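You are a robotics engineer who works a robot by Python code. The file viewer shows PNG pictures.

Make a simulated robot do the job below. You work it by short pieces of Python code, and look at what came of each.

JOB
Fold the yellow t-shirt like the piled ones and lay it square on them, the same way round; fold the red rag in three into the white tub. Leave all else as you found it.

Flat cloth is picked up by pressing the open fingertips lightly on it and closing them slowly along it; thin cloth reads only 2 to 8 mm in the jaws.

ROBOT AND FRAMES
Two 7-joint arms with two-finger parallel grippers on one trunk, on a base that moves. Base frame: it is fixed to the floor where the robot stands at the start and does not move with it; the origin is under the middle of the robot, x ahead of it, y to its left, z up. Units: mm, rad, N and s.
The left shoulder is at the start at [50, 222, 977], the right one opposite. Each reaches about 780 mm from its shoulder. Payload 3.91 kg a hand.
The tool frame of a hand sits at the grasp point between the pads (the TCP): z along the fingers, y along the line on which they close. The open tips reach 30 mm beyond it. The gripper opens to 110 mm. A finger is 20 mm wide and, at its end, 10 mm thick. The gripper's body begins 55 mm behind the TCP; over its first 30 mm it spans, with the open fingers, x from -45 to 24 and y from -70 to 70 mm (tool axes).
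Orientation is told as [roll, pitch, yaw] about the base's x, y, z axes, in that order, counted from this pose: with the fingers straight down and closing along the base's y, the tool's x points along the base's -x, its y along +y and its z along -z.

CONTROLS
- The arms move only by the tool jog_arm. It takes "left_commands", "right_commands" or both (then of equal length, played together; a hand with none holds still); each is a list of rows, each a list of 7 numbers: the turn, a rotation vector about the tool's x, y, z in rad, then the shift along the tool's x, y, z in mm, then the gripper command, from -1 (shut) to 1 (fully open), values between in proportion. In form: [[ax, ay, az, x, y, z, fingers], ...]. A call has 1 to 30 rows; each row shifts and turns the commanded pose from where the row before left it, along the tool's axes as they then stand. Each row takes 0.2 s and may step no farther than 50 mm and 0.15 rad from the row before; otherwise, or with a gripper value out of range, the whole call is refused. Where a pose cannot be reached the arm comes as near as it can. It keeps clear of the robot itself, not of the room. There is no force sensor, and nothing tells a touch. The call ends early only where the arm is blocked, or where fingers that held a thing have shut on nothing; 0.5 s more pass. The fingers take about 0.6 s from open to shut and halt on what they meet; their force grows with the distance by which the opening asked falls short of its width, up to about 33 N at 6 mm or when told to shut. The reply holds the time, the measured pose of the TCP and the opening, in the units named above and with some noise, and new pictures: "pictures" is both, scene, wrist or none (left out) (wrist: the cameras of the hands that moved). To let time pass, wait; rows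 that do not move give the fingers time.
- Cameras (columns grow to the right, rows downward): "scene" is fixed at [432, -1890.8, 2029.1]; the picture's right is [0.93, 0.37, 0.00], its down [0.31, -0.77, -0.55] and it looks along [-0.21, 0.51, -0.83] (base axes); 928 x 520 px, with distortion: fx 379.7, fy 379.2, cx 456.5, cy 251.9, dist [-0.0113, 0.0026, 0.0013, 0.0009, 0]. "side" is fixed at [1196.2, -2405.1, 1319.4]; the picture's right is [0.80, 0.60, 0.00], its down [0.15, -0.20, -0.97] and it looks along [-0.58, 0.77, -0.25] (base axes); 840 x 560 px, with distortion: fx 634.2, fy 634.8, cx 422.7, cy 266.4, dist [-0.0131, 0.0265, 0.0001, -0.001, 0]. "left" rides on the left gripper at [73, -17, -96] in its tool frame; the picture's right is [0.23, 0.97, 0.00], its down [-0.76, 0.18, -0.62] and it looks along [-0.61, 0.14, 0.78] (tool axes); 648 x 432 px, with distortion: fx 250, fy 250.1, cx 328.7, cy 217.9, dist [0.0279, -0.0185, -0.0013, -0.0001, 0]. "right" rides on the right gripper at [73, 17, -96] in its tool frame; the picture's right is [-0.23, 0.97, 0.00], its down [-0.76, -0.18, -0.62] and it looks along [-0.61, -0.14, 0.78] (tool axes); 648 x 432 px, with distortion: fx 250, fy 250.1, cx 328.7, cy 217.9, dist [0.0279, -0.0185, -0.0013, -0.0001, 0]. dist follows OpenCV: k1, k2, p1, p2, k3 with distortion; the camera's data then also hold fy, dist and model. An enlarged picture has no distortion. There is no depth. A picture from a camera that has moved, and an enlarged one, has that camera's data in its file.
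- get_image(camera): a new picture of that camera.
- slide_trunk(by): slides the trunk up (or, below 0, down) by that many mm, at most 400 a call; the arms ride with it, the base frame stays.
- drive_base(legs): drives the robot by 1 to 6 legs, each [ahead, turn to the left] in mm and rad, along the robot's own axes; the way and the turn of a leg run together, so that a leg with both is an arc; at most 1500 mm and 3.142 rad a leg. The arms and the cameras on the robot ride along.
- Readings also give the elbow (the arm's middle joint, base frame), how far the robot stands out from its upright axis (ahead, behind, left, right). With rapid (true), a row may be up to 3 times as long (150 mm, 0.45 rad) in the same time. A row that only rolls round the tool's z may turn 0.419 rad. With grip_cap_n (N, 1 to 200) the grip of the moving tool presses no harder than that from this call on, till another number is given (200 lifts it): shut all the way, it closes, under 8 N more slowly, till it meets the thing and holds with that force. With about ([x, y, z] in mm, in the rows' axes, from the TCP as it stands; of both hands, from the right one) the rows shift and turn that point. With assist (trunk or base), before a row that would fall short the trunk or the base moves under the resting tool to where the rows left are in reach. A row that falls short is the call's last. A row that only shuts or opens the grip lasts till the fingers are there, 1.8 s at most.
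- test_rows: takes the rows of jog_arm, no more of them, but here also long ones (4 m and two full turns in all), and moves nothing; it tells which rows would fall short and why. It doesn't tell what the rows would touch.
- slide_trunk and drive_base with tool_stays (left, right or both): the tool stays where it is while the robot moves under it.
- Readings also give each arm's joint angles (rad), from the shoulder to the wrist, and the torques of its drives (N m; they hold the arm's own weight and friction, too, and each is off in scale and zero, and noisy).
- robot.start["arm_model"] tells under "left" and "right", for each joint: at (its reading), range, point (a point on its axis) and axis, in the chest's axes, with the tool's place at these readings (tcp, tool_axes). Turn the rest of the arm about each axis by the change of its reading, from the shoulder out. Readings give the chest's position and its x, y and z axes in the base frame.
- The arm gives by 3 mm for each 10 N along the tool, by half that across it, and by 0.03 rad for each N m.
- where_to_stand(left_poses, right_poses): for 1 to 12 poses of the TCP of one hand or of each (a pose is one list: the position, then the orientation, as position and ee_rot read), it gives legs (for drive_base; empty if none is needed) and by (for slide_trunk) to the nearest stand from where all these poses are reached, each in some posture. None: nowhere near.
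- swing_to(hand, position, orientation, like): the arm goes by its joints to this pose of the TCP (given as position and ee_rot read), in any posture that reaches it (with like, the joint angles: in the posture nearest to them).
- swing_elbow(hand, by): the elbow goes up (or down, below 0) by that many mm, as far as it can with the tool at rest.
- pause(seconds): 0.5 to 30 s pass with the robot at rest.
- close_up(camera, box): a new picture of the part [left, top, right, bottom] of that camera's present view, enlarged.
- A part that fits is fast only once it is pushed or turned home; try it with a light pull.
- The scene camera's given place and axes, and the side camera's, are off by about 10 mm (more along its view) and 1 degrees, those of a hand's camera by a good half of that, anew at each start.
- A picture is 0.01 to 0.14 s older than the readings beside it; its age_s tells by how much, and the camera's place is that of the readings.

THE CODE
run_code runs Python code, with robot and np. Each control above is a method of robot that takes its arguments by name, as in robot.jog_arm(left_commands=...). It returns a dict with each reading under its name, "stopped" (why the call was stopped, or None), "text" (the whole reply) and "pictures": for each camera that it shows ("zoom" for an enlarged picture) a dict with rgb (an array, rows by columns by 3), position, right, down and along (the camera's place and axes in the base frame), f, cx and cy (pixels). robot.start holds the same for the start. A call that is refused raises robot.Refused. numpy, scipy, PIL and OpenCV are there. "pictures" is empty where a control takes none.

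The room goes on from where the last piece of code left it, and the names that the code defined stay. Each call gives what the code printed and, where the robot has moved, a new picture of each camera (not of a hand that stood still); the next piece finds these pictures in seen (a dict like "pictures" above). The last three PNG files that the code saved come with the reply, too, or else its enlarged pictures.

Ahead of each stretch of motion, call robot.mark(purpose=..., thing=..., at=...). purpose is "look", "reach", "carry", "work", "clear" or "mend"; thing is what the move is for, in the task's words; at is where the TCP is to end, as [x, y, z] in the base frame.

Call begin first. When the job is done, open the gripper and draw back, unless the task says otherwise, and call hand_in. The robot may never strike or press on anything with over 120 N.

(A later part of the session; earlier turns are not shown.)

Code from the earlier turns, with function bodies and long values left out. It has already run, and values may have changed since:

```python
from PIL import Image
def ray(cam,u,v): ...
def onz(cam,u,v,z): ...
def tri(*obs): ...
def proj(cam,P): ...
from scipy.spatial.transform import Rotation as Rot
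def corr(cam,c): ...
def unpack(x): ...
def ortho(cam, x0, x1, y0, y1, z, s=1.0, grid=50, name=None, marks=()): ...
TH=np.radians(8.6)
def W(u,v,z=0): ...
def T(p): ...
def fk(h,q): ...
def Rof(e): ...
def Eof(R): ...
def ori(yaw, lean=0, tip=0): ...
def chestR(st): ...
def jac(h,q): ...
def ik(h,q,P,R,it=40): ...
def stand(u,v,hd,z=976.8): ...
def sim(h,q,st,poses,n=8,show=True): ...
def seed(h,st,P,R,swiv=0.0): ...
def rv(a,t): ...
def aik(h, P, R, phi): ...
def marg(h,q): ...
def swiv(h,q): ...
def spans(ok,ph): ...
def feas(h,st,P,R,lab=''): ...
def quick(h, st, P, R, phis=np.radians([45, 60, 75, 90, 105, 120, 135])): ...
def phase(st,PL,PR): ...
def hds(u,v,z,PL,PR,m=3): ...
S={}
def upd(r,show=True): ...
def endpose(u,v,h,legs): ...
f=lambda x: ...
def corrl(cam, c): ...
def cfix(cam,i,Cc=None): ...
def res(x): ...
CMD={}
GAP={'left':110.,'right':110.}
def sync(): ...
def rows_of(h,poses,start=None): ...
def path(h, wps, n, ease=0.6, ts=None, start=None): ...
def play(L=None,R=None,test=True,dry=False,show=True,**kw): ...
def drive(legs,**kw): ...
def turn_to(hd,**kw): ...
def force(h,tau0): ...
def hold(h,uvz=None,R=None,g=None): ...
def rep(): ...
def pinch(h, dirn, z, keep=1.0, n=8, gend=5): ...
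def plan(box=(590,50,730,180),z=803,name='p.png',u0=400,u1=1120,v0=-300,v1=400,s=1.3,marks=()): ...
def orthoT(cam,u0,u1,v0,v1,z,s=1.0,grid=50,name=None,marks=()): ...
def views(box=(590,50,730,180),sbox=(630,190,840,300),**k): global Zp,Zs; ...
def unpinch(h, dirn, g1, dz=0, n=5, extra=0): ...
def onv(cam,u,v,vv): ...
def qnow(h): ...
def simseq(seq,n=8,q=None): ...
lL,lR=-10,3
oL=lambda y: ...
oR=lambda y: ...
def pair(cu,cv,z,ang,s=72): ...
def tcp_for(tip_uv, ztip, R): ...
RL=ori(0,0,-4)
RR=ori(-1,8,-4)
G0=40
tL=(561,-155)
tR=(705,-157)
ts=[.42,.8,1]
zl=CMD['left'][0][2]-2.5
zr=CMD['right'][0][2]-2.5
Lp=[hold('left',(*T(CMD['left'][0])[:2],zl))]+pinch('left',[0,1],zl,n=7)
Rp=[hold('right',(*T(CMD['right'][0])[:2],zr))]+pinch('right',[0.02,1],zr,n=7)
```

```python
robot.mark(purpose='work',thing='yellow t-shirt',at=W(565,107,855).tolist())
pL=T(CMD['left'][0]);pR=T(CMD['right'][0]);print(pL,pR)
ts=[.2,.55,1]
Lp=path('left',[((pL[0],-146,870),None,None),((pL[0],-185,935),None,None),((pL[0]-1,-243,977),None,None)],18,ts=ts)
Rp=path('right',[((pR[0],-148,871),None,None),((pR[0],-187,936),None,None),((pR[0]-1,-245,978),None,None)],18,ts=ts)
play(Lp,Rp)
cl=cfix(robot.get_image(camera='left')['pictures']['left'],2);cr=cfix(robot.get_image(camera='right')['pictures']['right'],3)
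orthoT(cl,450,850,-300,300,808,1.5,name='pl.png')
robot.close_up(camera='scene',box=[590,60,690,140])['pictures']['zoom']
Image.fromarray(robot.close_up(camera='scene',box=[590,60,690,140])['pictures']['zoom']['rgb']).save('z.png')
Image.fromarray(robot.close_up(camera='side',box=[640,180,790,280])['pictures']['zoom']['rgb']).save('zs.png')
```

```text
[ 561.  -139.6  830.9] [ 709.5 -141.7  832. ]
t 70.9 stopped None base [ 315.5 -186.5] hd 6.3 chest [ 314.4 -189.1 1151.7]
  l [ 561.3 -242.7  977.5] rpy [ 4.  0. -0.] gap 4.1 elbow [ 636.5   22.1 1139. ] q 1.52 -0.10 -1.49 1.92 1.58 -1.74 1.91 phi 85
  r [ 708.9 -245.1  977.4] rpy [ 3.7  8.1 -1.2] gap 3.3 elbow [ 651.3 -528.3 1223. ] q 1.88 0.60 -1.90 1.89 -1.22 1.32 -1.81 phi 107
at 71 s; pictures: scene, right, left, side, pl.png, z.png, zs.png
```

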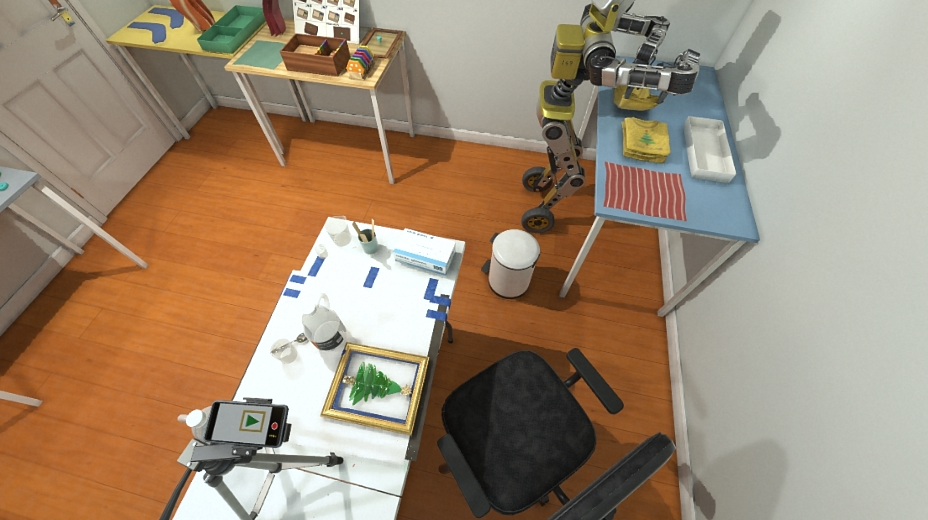

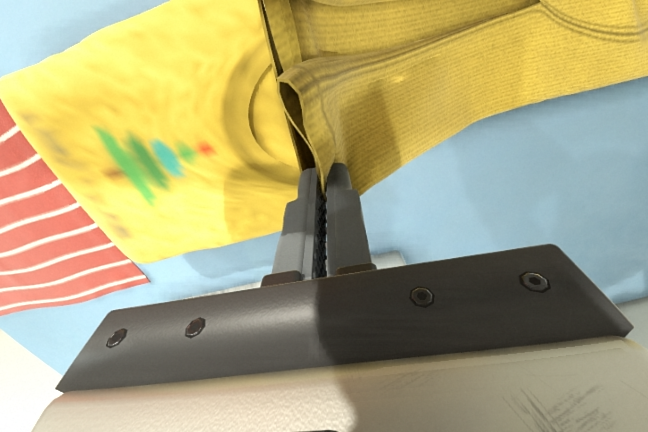

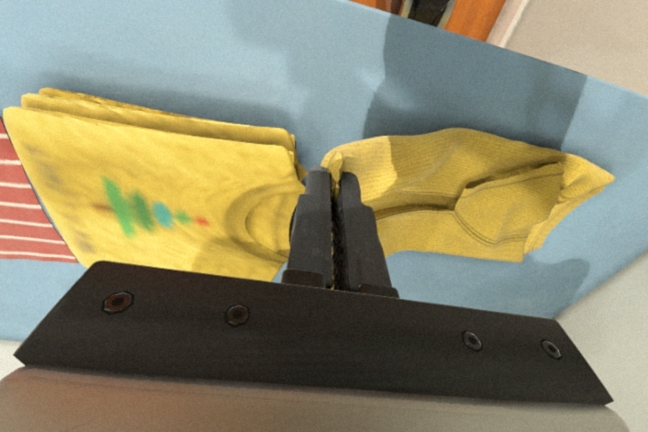

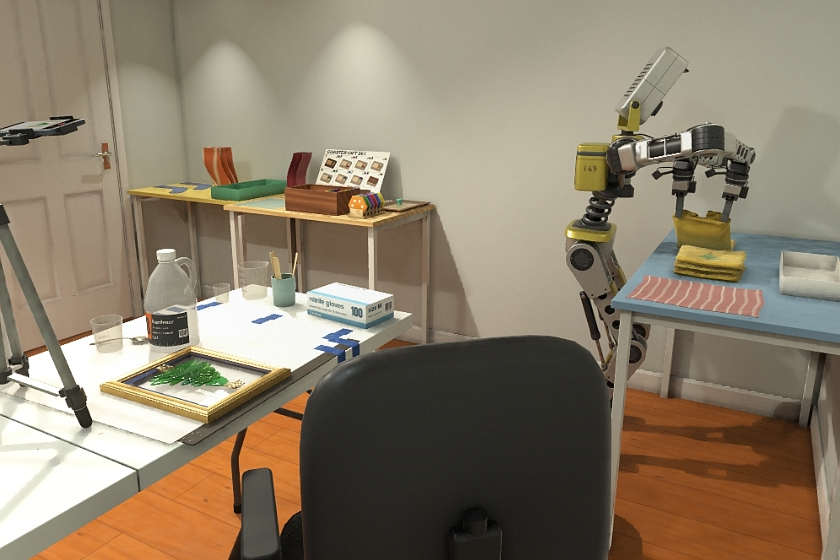

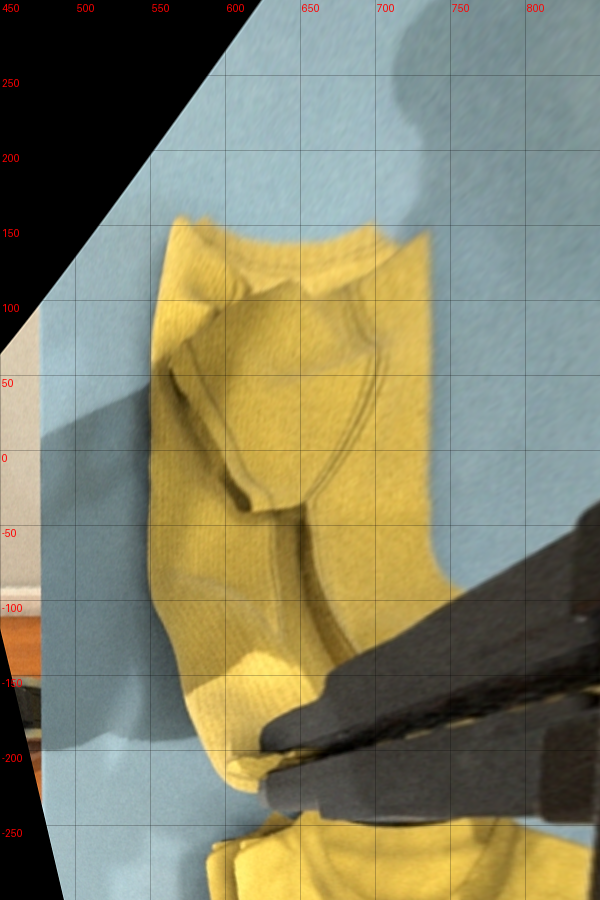

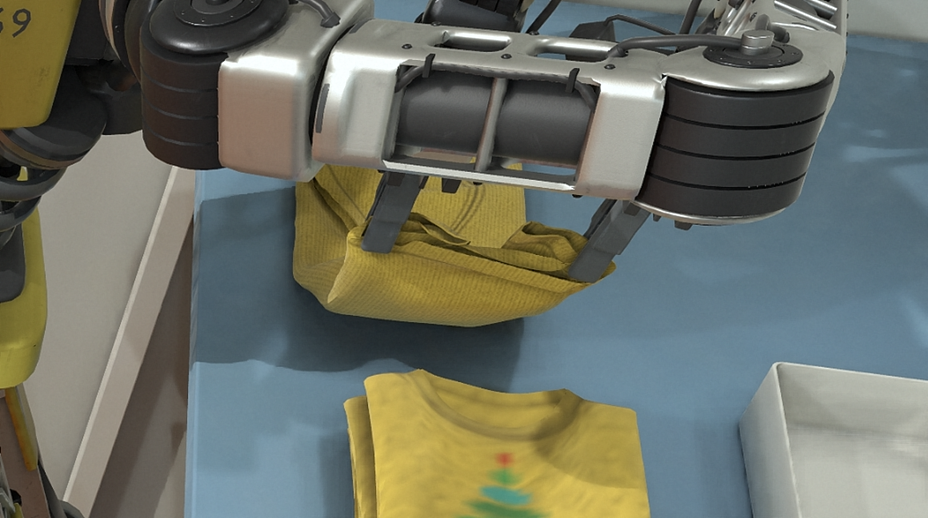

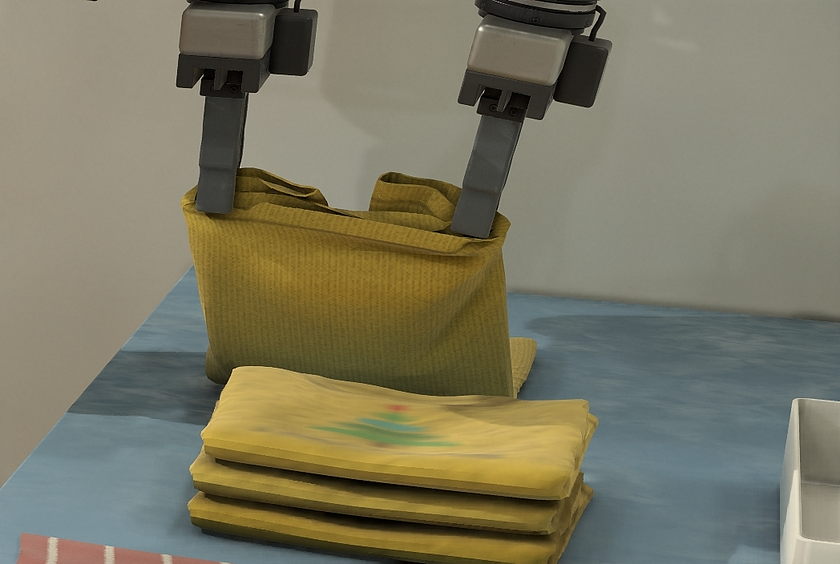

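```python
pL=T(CMD['left'][0]);pR=T(CMD['right'][0])
Lp=path('left',[((563,-165,997),None,None),((565,-85,1000),None,None)],11)
Rp=path('right',[((711,-167,998),None,None),((713,-87,1001),None,None)],11)
r=play(Lp,Rp)
if r and not r['stopped']:
    keep=dict(CMD)
    turn_to(36,tool_stays='both')
    print([(T(keep[h][0]),T(CMD[h][0])) for h in CMD])
cl=cfix(robot.get_image(camera='left')['pictures']['left'],2);cr=cfix(robot.get_image(camera='right')['pictures']['right'],3)
orthoT(cl,450,850,-200,250,808,2,name='pl.png');orthoT(cr,450,850,-200,250,808,2,name='pr.png')
Image.fromarray(robot.close_up(camera='side',box=[640,180,790,280])['pictures']['zoom']['rgb']).save('zs.png')
```

```text
t 73.5 stopped None base [ 315.5 -186.5] hd 6.3 chest [ 314.3 -189.3 1151.6]
  l [ 565.9  -84.7 1000.1] rpy [ 3.9  0.  -0. ] gap 4.1 elbow [ 595.8  188.  1159. ] q 1.59 0.48 -1.43 2.33 1.70 -1.74 1.75 phi 87
  r [ 712.8  -87.4 1000.7] rpy [ 4.2  7.9 -1.1] gap 3.3 elbow [ 676.7 -380.5 1228. ] q 1.85 0.10 -1.80 1.46 -1.12 1.36 -1.72 phi 109
t 80.6 stopped stopped in leg 1: the robot was blocked (the scanner: something stands in the base's way); the commanded pose is now the measured one base [ 313.3 -190.2] hd 31.0 chest [ 313.5 -189.3 1152.2]
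  l [ 564.2  -82.5 1000.3] rpy [4.  0.2 0.6] gap 4.1 elbow [ 496.9  182.7 1162. ] q 1.59 0.08 -1.46 2.01 1.63 -1.73 1.41 phi 88
  r [ 711.1  -84.1 1001. ] rpy [ 4.1  8.2 -0.5] gap 3.3 elbow [ 754.3 -382.1 1239. ] q 1.96 0.67 -1.92 1.90 -1.18 1.29 -1.46 phi 107
[(array([ 565.,  -85., 1000.]), array([ 564.2,  -82.5, 1000.3])), (array([ 713.,  -87., 1001.]), array([ 711.1,  -84.1, 1001. ]))]
at 81 s; pictures: scene, right, left, side, pl.png, pr.png, zs.png
```

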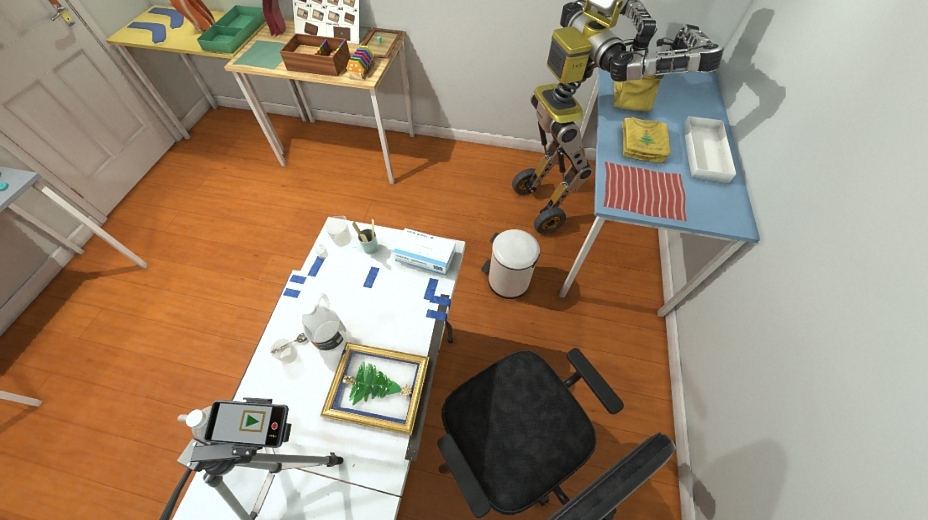

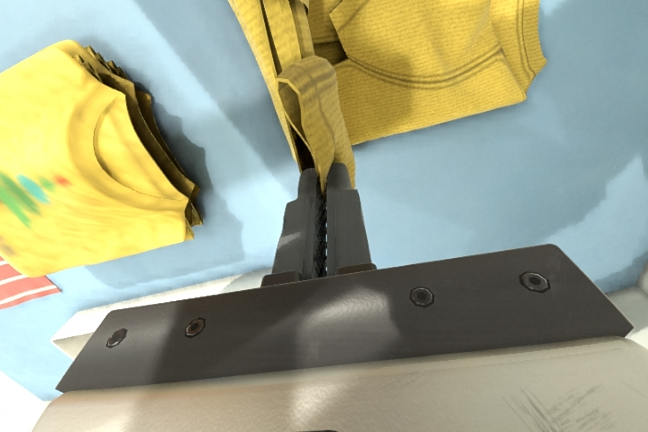

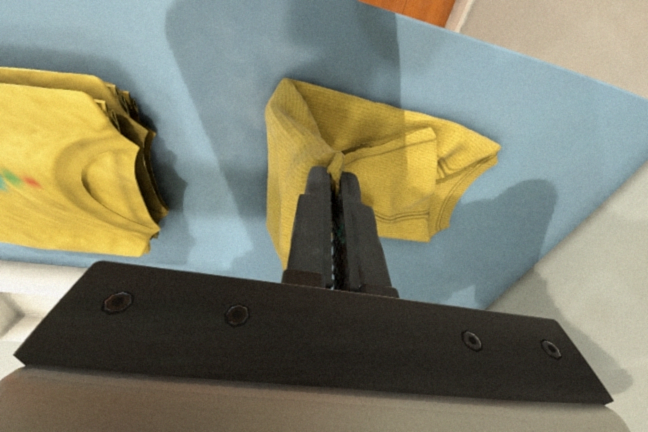

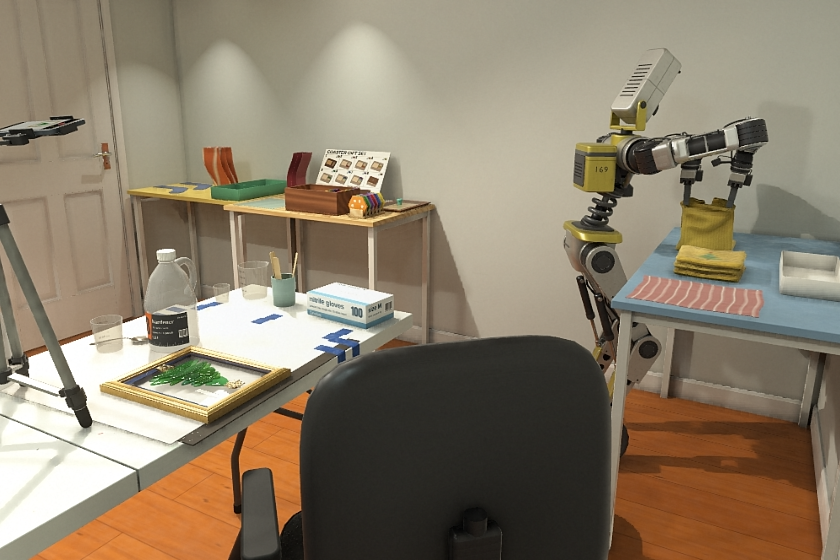

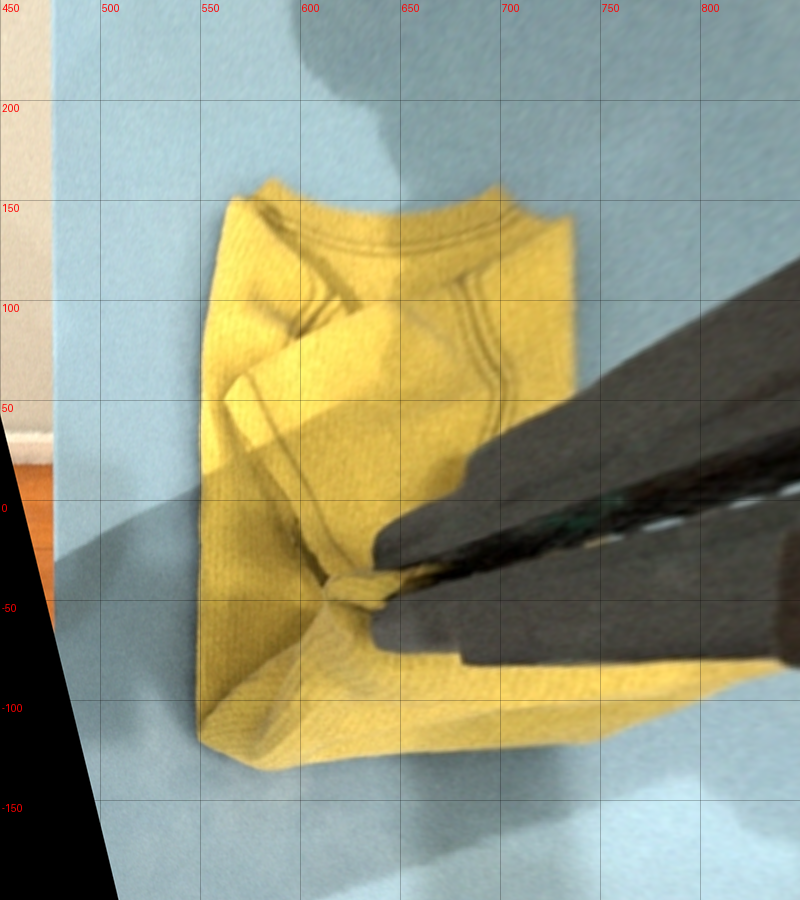

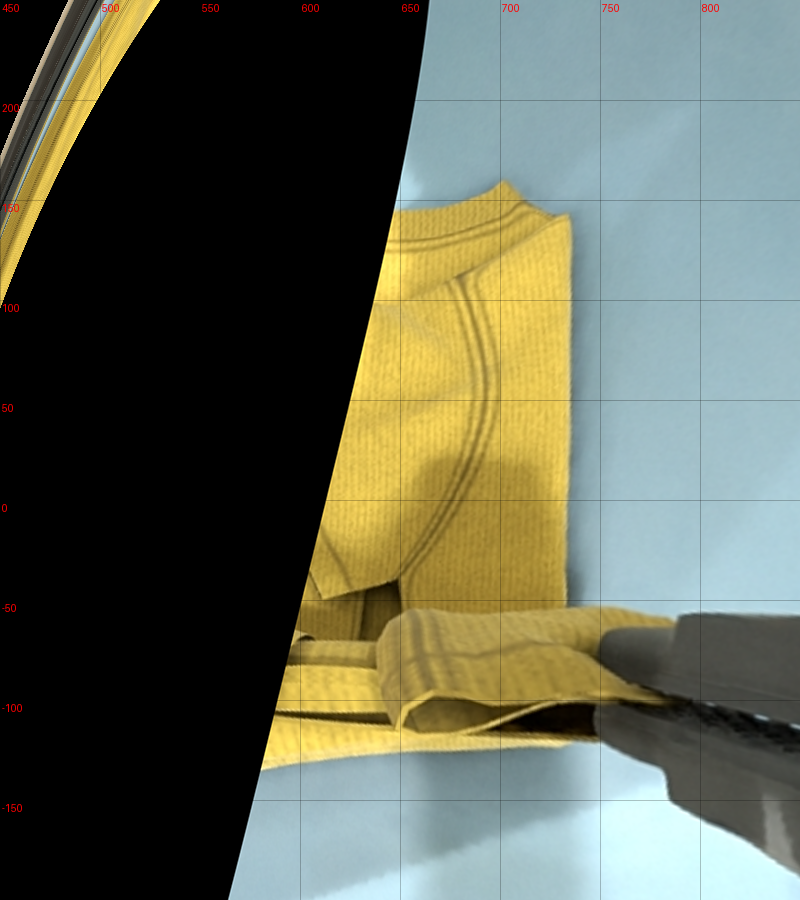

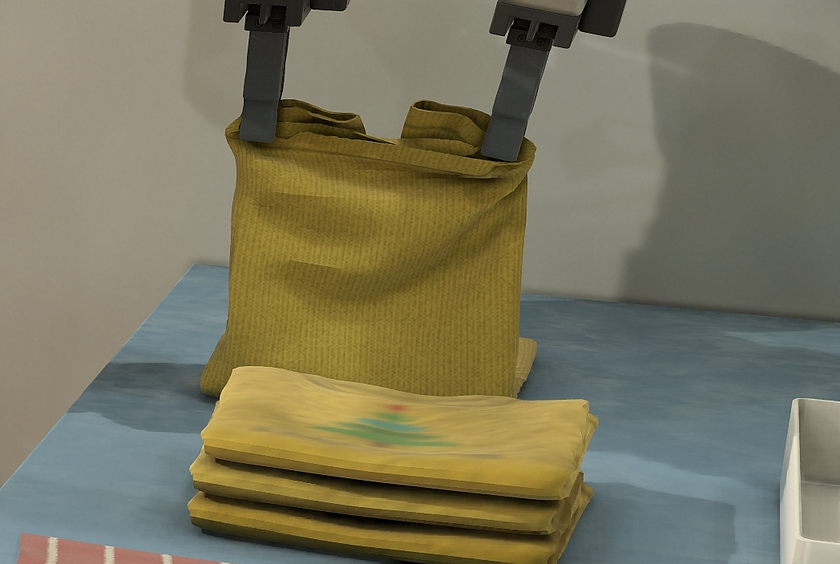

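```python
RL=ori(-1,0,0);RR=ori(-1,8,0)
ts=[.36,.72,1]
Lp=path('left',[((567,-8,984),None,None),((569,66,930),None,None),((571,109,862),RL,None)],18,ts=ts)
Rp=path('right',[((714,-10,985),None,None),((716,64,931),None,None),((718,107,861),RR,None)],18,ts=ts)
play(Lp,Rp)
cl=cfix(robot.get_image(camera='left')['pictures']['left'],2);cr=cfix(robot.get_image(camera='right')['pictures']['right'],3)
Zp=plan(box=(590,60,690,140),u0=450,u1=850,v0=-300,v1=250,s=1.8,z=815)
Image.fromarray(Zp['rgb']).save('z.png')
Image.fromarray(robot.close_up(camera='side',box=[660,205,770,275])['pictures']['zoom']['rgb']).save('zs.png')
```

```text
t 84.6 stopped None base [ 313.4 -190.2] hd 31.0 chest [ 313.4 -189.4 1152.4]
  l [571.2 109.  862.3] rpy [ 0.3 -0.1 -0.9] gap 4.1 elbow [ 356.4  297.  1094. ] q 1.33 0.69 -1.65 1.99 1.31 -1.45 0.77 phi 89
  r [717.4 106.8 861.5] rpy [ 0.1  8.  -1.1] gap 3.3 elbow [ 701.  -166.7 1135. ] q 1.54 -0.08 -1.95 0.89 -1.21 1.27 -1.68 phi 109
at 85 s; pictures: scene, right, left, side, p.png, z.png, zs.png
```

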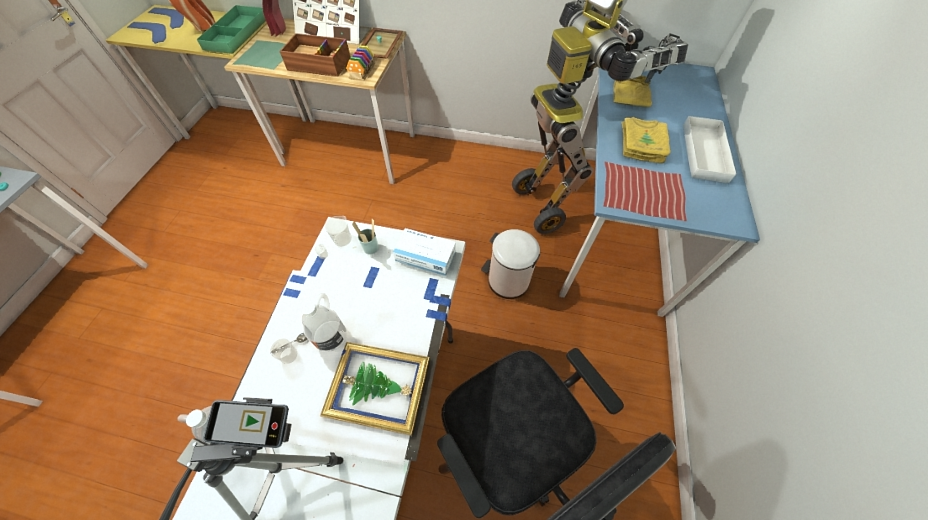

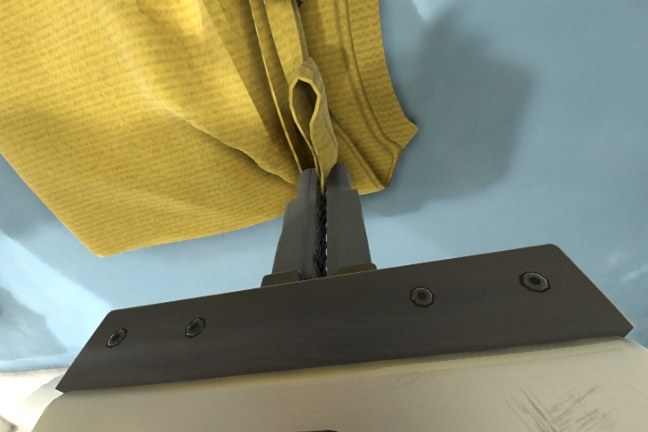

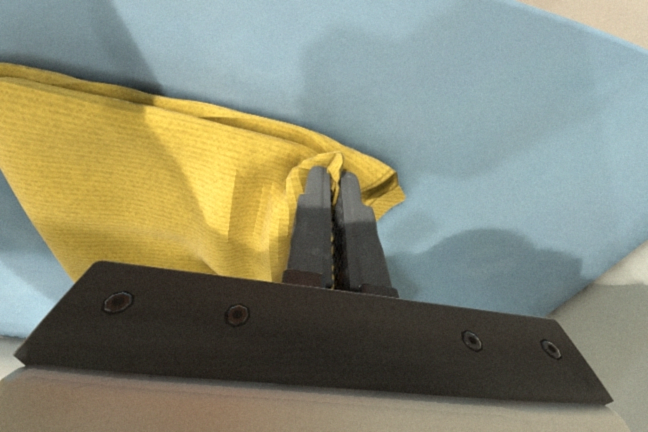

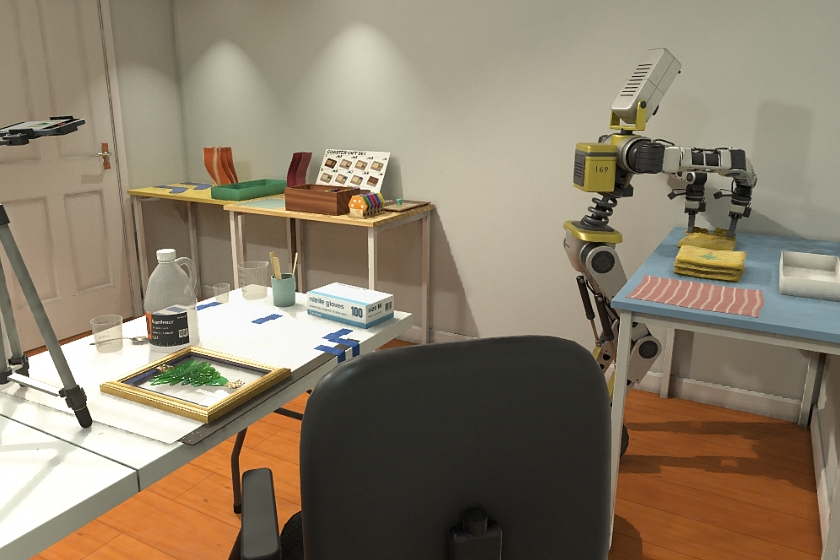

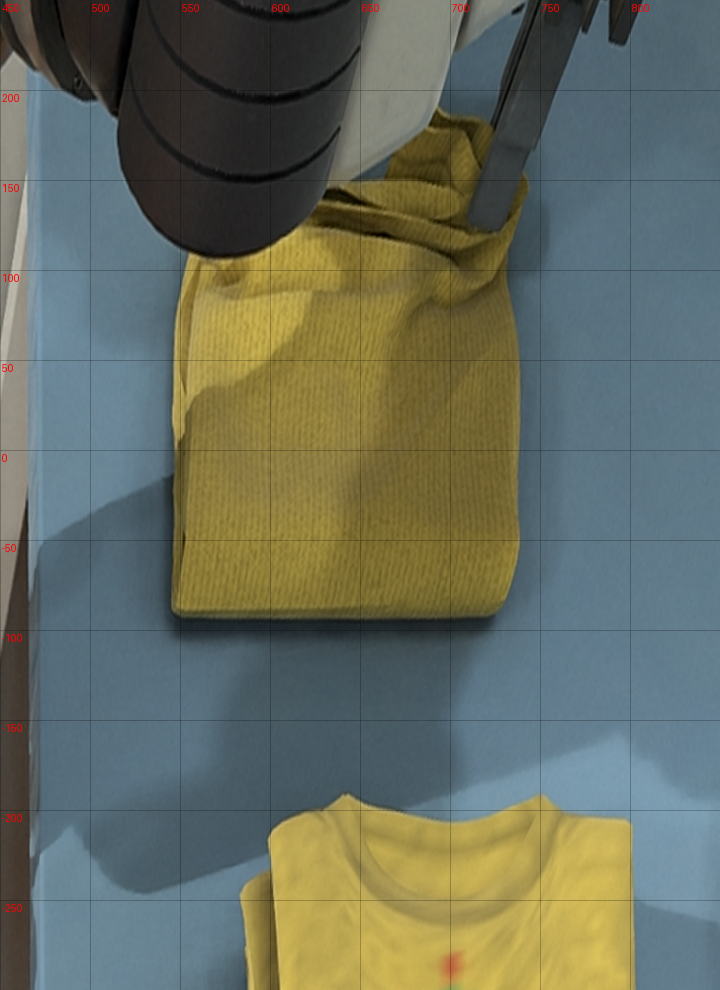

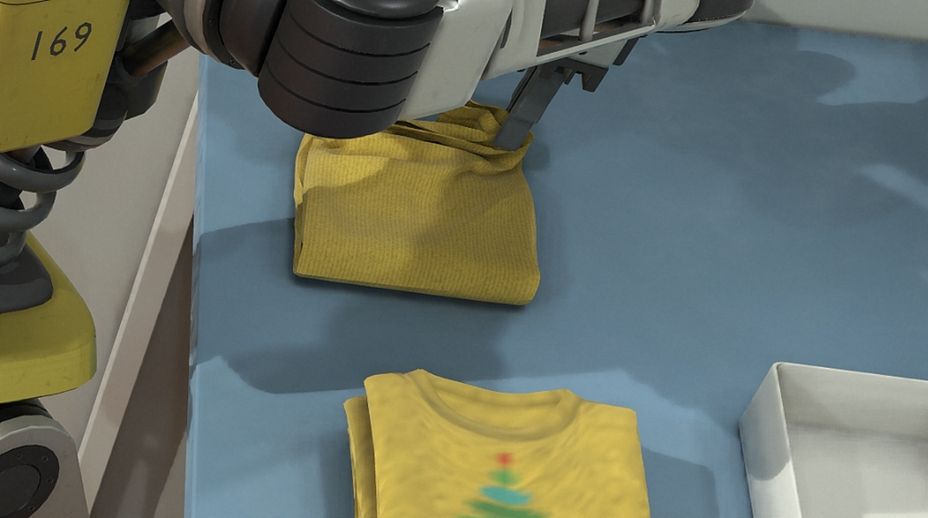

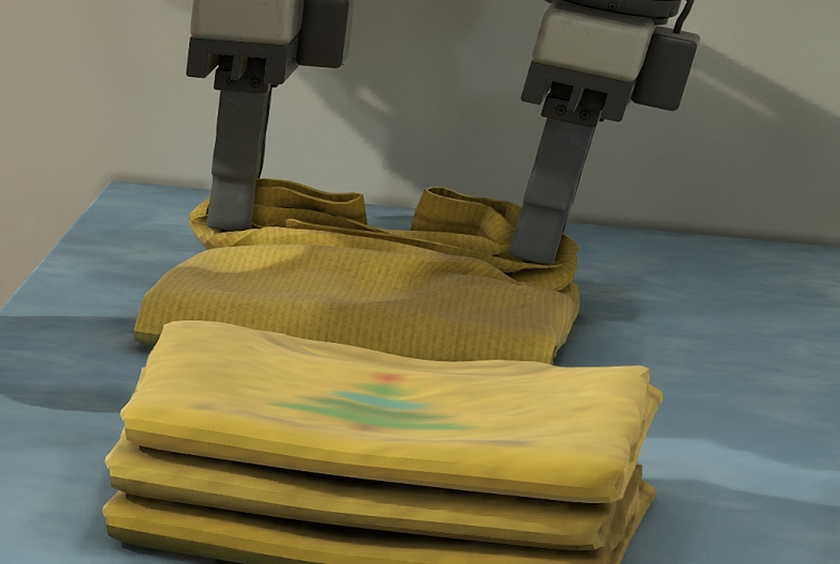

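```python
play(unpinch('left',[0.02,1],62,-14,n=6,extra=3),unpinch('right',[0.02,1],62,-14,n=6,extra=3))
cl=cfix(robot.get_image(camera='left')['pictures']['left'],2);cr=cfix(robot.get_image(camera='right')['pictures']['right'],3)
Image.fromarray(robot.close_up(camera='right',box=[200,40,460,260])['pictures']['zoom']['rgb']).save('zr.png')
Image.fromarray(robot.close_up(camera='left',box=[200,60,460,280])['pictures']['zoom']['rgb']).save('zl.png')
Image.fromarray(robot.close_up(camera='side',box=[665,210,750,265])['pictures']['zoom']['rgb']).save('zs.png')
```

```text
t 86.4 stopped None base [ 313.4 -190.2] hd 31.0 chest [ 313.5 -189.4 1152.4]
  l [572.  140.9 847.9] rpy [-0.1 -0.2 -0.9] gap 62.2 elbow [ 338.1  302.8 1091. ] q 1.31 0.75 -1.65 1.93 1.30 -1.40 0.66 phi 90
  r [718.6 138.3 847.6] rpy [ 0.   8.1 -1.1] gap 62.5 elbow [ 659.3 -128.  1109. ] q 1.44 -0.27 -1.94 0.52 -1.20 1.33 -1.83 phi 107
at 86 s; pictures: scene, right, left, side, zr.png, zl.png, zs.png
```

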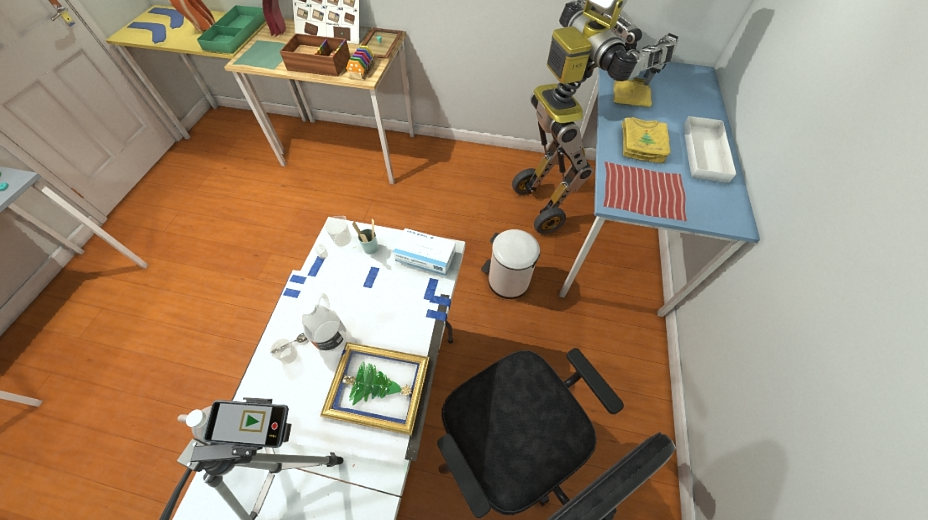

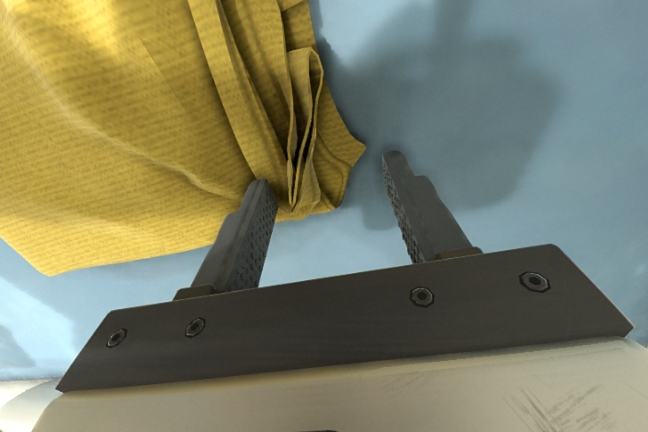

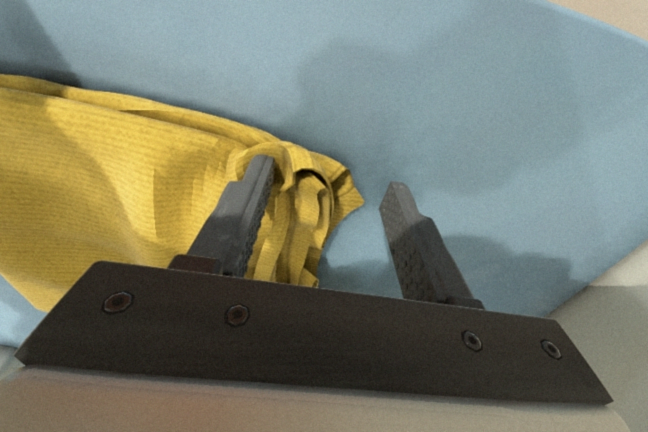

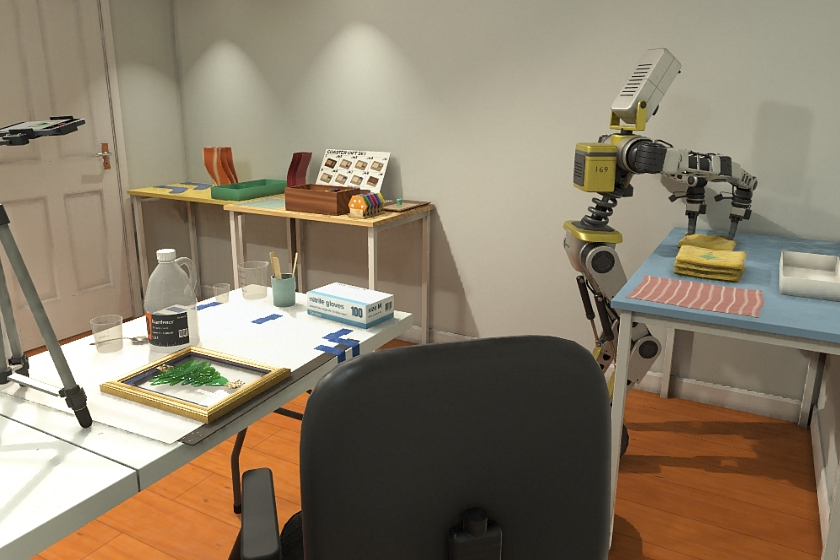

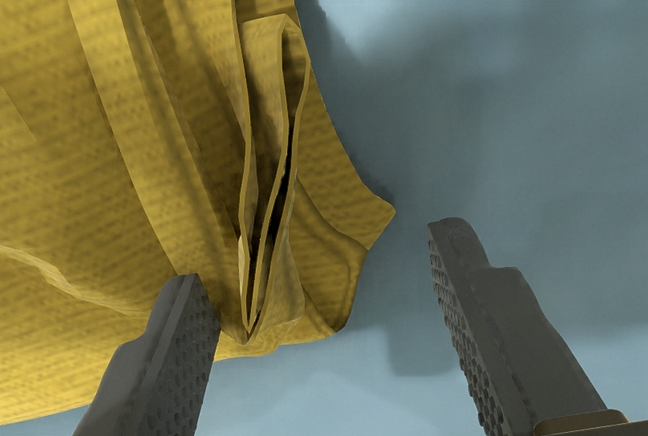

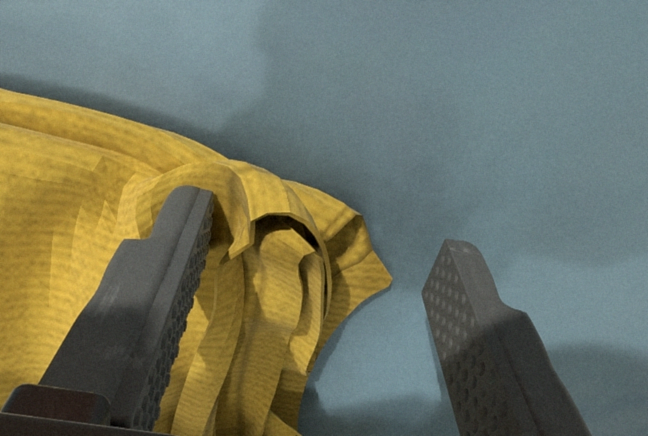

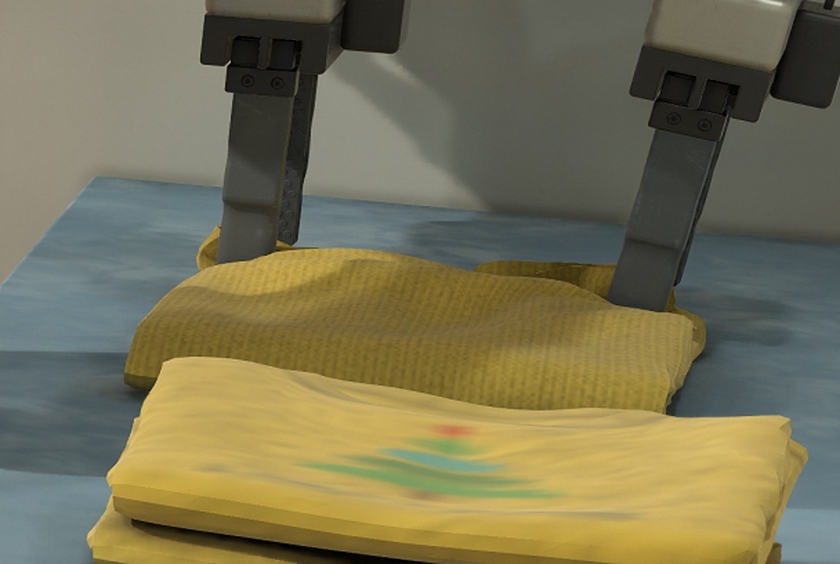

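```python
robot.mark(purpose='reach',thing='yellow t-shirt',at=W(572,135,836).tolist())
upd(robot.slide_trunk(by=-60,tool_stays='both'));sync()
RL=ori(-1,-2,6);RR=ori(-1,2,6)
tL=(572.5,136.5);tR=(715,134)
Lp=path('left',[(tcp_for(tL,811,RL),RL,55)],5);Rp=path('right',[(tcp_for(tR,811,RR),RR,55)],5)
r=play(Lp,Rp)
if r:
    t0={h:np.array(S[h+'_joint torques']) for h in('left','right')};rep()
    for z in(806.5,803.5):
        play([hold('left',tcp_for(tL,z,RL))],[hold('right',tcp_for(tR,z,RR))],show=False,test=False);rep()
Image.fromarray(robot.close_up(camera='right',box=[200,60,460,260])['pictures']['zoom']['rgb']).save('zr.png')
Image.fromarray(robot.close_up(camera='left',box=[200,80,460,280])['pictures']['zoom']['rgb']).save('zl.png')
Image.fromarray(robot.close_up(camera='side',box=[655,170,775,265])['pictures']['zoom']['rgb']).save('zs.png')
```

```text
t 88.1 stopped None base [ 313.3 -190.2] hd 31.0 chest [ 313.5 -189.3 1093.2]
  l [572.  140.9 848.4] rpy [ 0.  -0.1 -0.9] gap 62.2 elbow [ 336.9  308.1 1059. ] q 1.42 0.77 -1.58 1.99 1.43 -1.51 0.67 phi 89
  r [719.1 138.8 848.1] rpy [-0.   8.2 -1.1] gap 62.5 elbow [ 673.3 -136.2 1088. ] q 1.58 -0.22 -1.91 0.65 -1.15 1.40 -1.77 phi 109
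t 89.5 stopped None base [ 313.4 -190.2] hd 31.0 chest [ 313.3 -189.2 1093.2]
  l [570.9 139.7 840.3] rpy [-5.9 -2.1 -1.3] gap 56.2 elbow [ 320.2  311.6 1051. ] q 1.38 0.82 -1.56 1.98 1.46 -1.42 0.60 phi 88
  r [714.8 137.1 840.1] rpy [-6.   1.9 -1.1] gap 55.5 elbow [ 651.7 -117.8 1085. ] q 1.57 -0.32 -1.98 0.57 -1.21 1.46 -1.74 phi 113
l cmd 840.8 z 840.3 F [0. 0. 0.] | r cmd 840.8 z 840.1 F [0. 0. 0.]
l cmd 836.3 z 836.4 F [ 0.  -0.2  1.2] | r cmd 836.3 z 836.8 F [ 1.2 -1.   3.8]
l cmd 833.3 z 834.6 F [-0.6  0.4  3.3] | r cmd 833.3 z 835.5 F [-0.7 -1.3  9.6]
at 92 s; pictures: scene, right, left, side, zr.png, zl.png, zs.png
```

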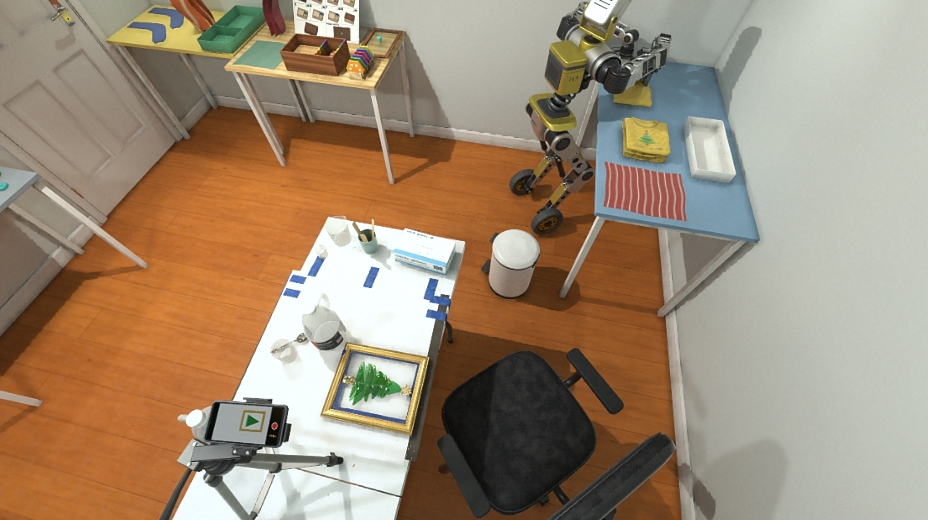

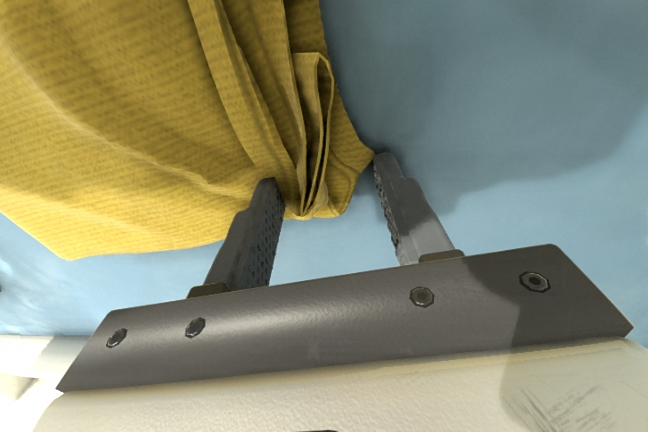

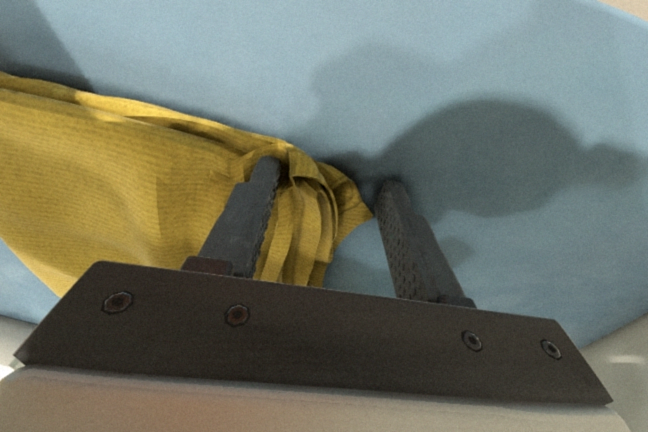

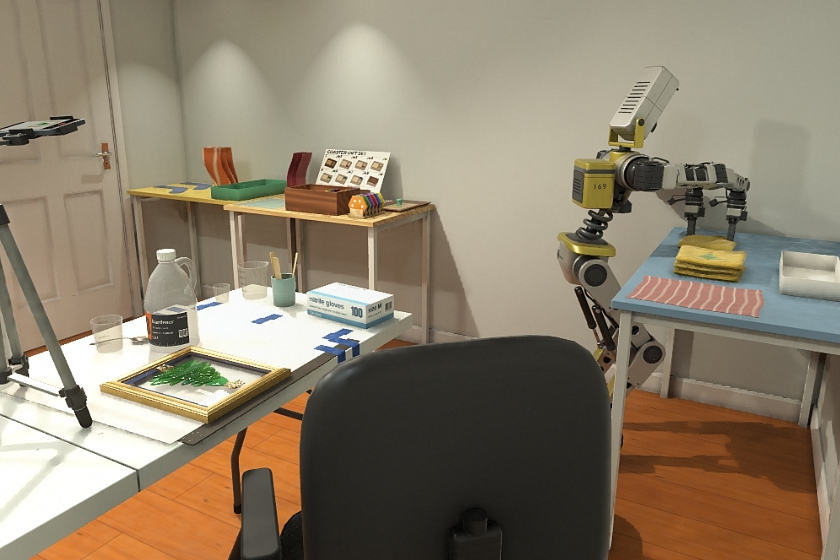

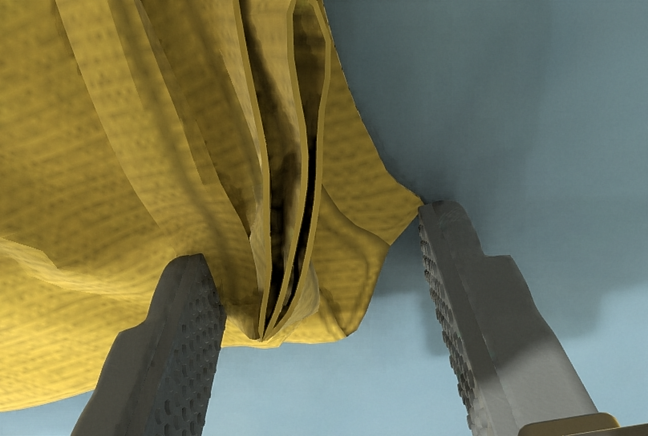

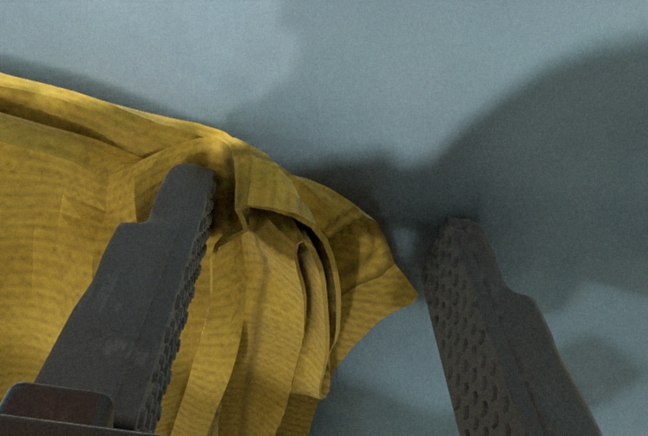

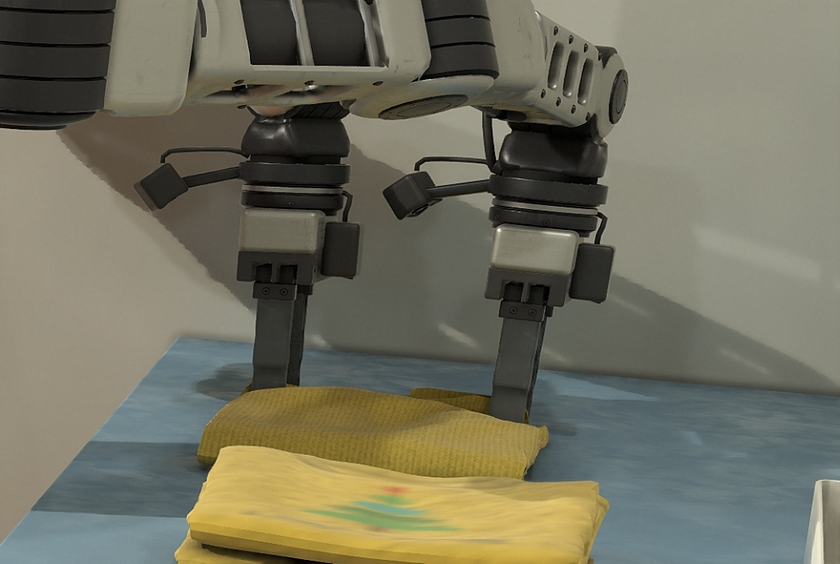

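```python
def scoop(h,yaw,lean,dz=0):
    p,R=CMD[h];a=p+R@np.array([0,-GAP[h]/2,30])+[0,0,dz];out=[]
    for g,t in((50,6.5),(45,7.2),(40,8),(35,9),(30,10),(25,10.5),(20,11),(15,11),(10,11),(0,11),(0,11)):
        Rn=ori(yaw,lean,t);out.append((a+Rn@np.array([0,max(g,7)/2,-30]),Rn,g))
    return out
play(scoop('left',-1,-2,-0.7),scoop('right',-1,2,0));rep()
Image.fromarray(robot.close_up(camera='right',box=[200,60,460,260])['pictures']['zoom']['rgb']).save('zr.png')
Image.fromarray(robot.close_up(camera='left',box=[200,80,460,280])['pictures']['zoom']['rgb']).save('zl.png')
```

```text
t 94.6 stopped None base [ 313.3 -190.2] hd 31.0 chest [ 312.9 -189.6 1093.2]
  l [571.2 118.8 837.1] rpy [-10.9  -2.4  -0.9] gap 7.8 elbow [ 322.   310.3 1043. ] q 1.34 0.81 -1.53 1.98 1.50 -1.37 0.60 phi 87
  r [714.9 116.5 837.4] rpy [-10.9   1.7  -0.9] gap 4.4 elbow [ 657.2 -121.6 1085. ] q 1.57 -0.30 -2.00 0.61 -1.21 1.52 -1.72 phi 113
l cmd 834.4 z 837.1 F [0.7 2.2 6.9] | r cmd 835.1 z 837.4 F [0.6 2.8 7.6]
at 95 s; pictures: scene, right, left, side, zr.png, zl.png
```

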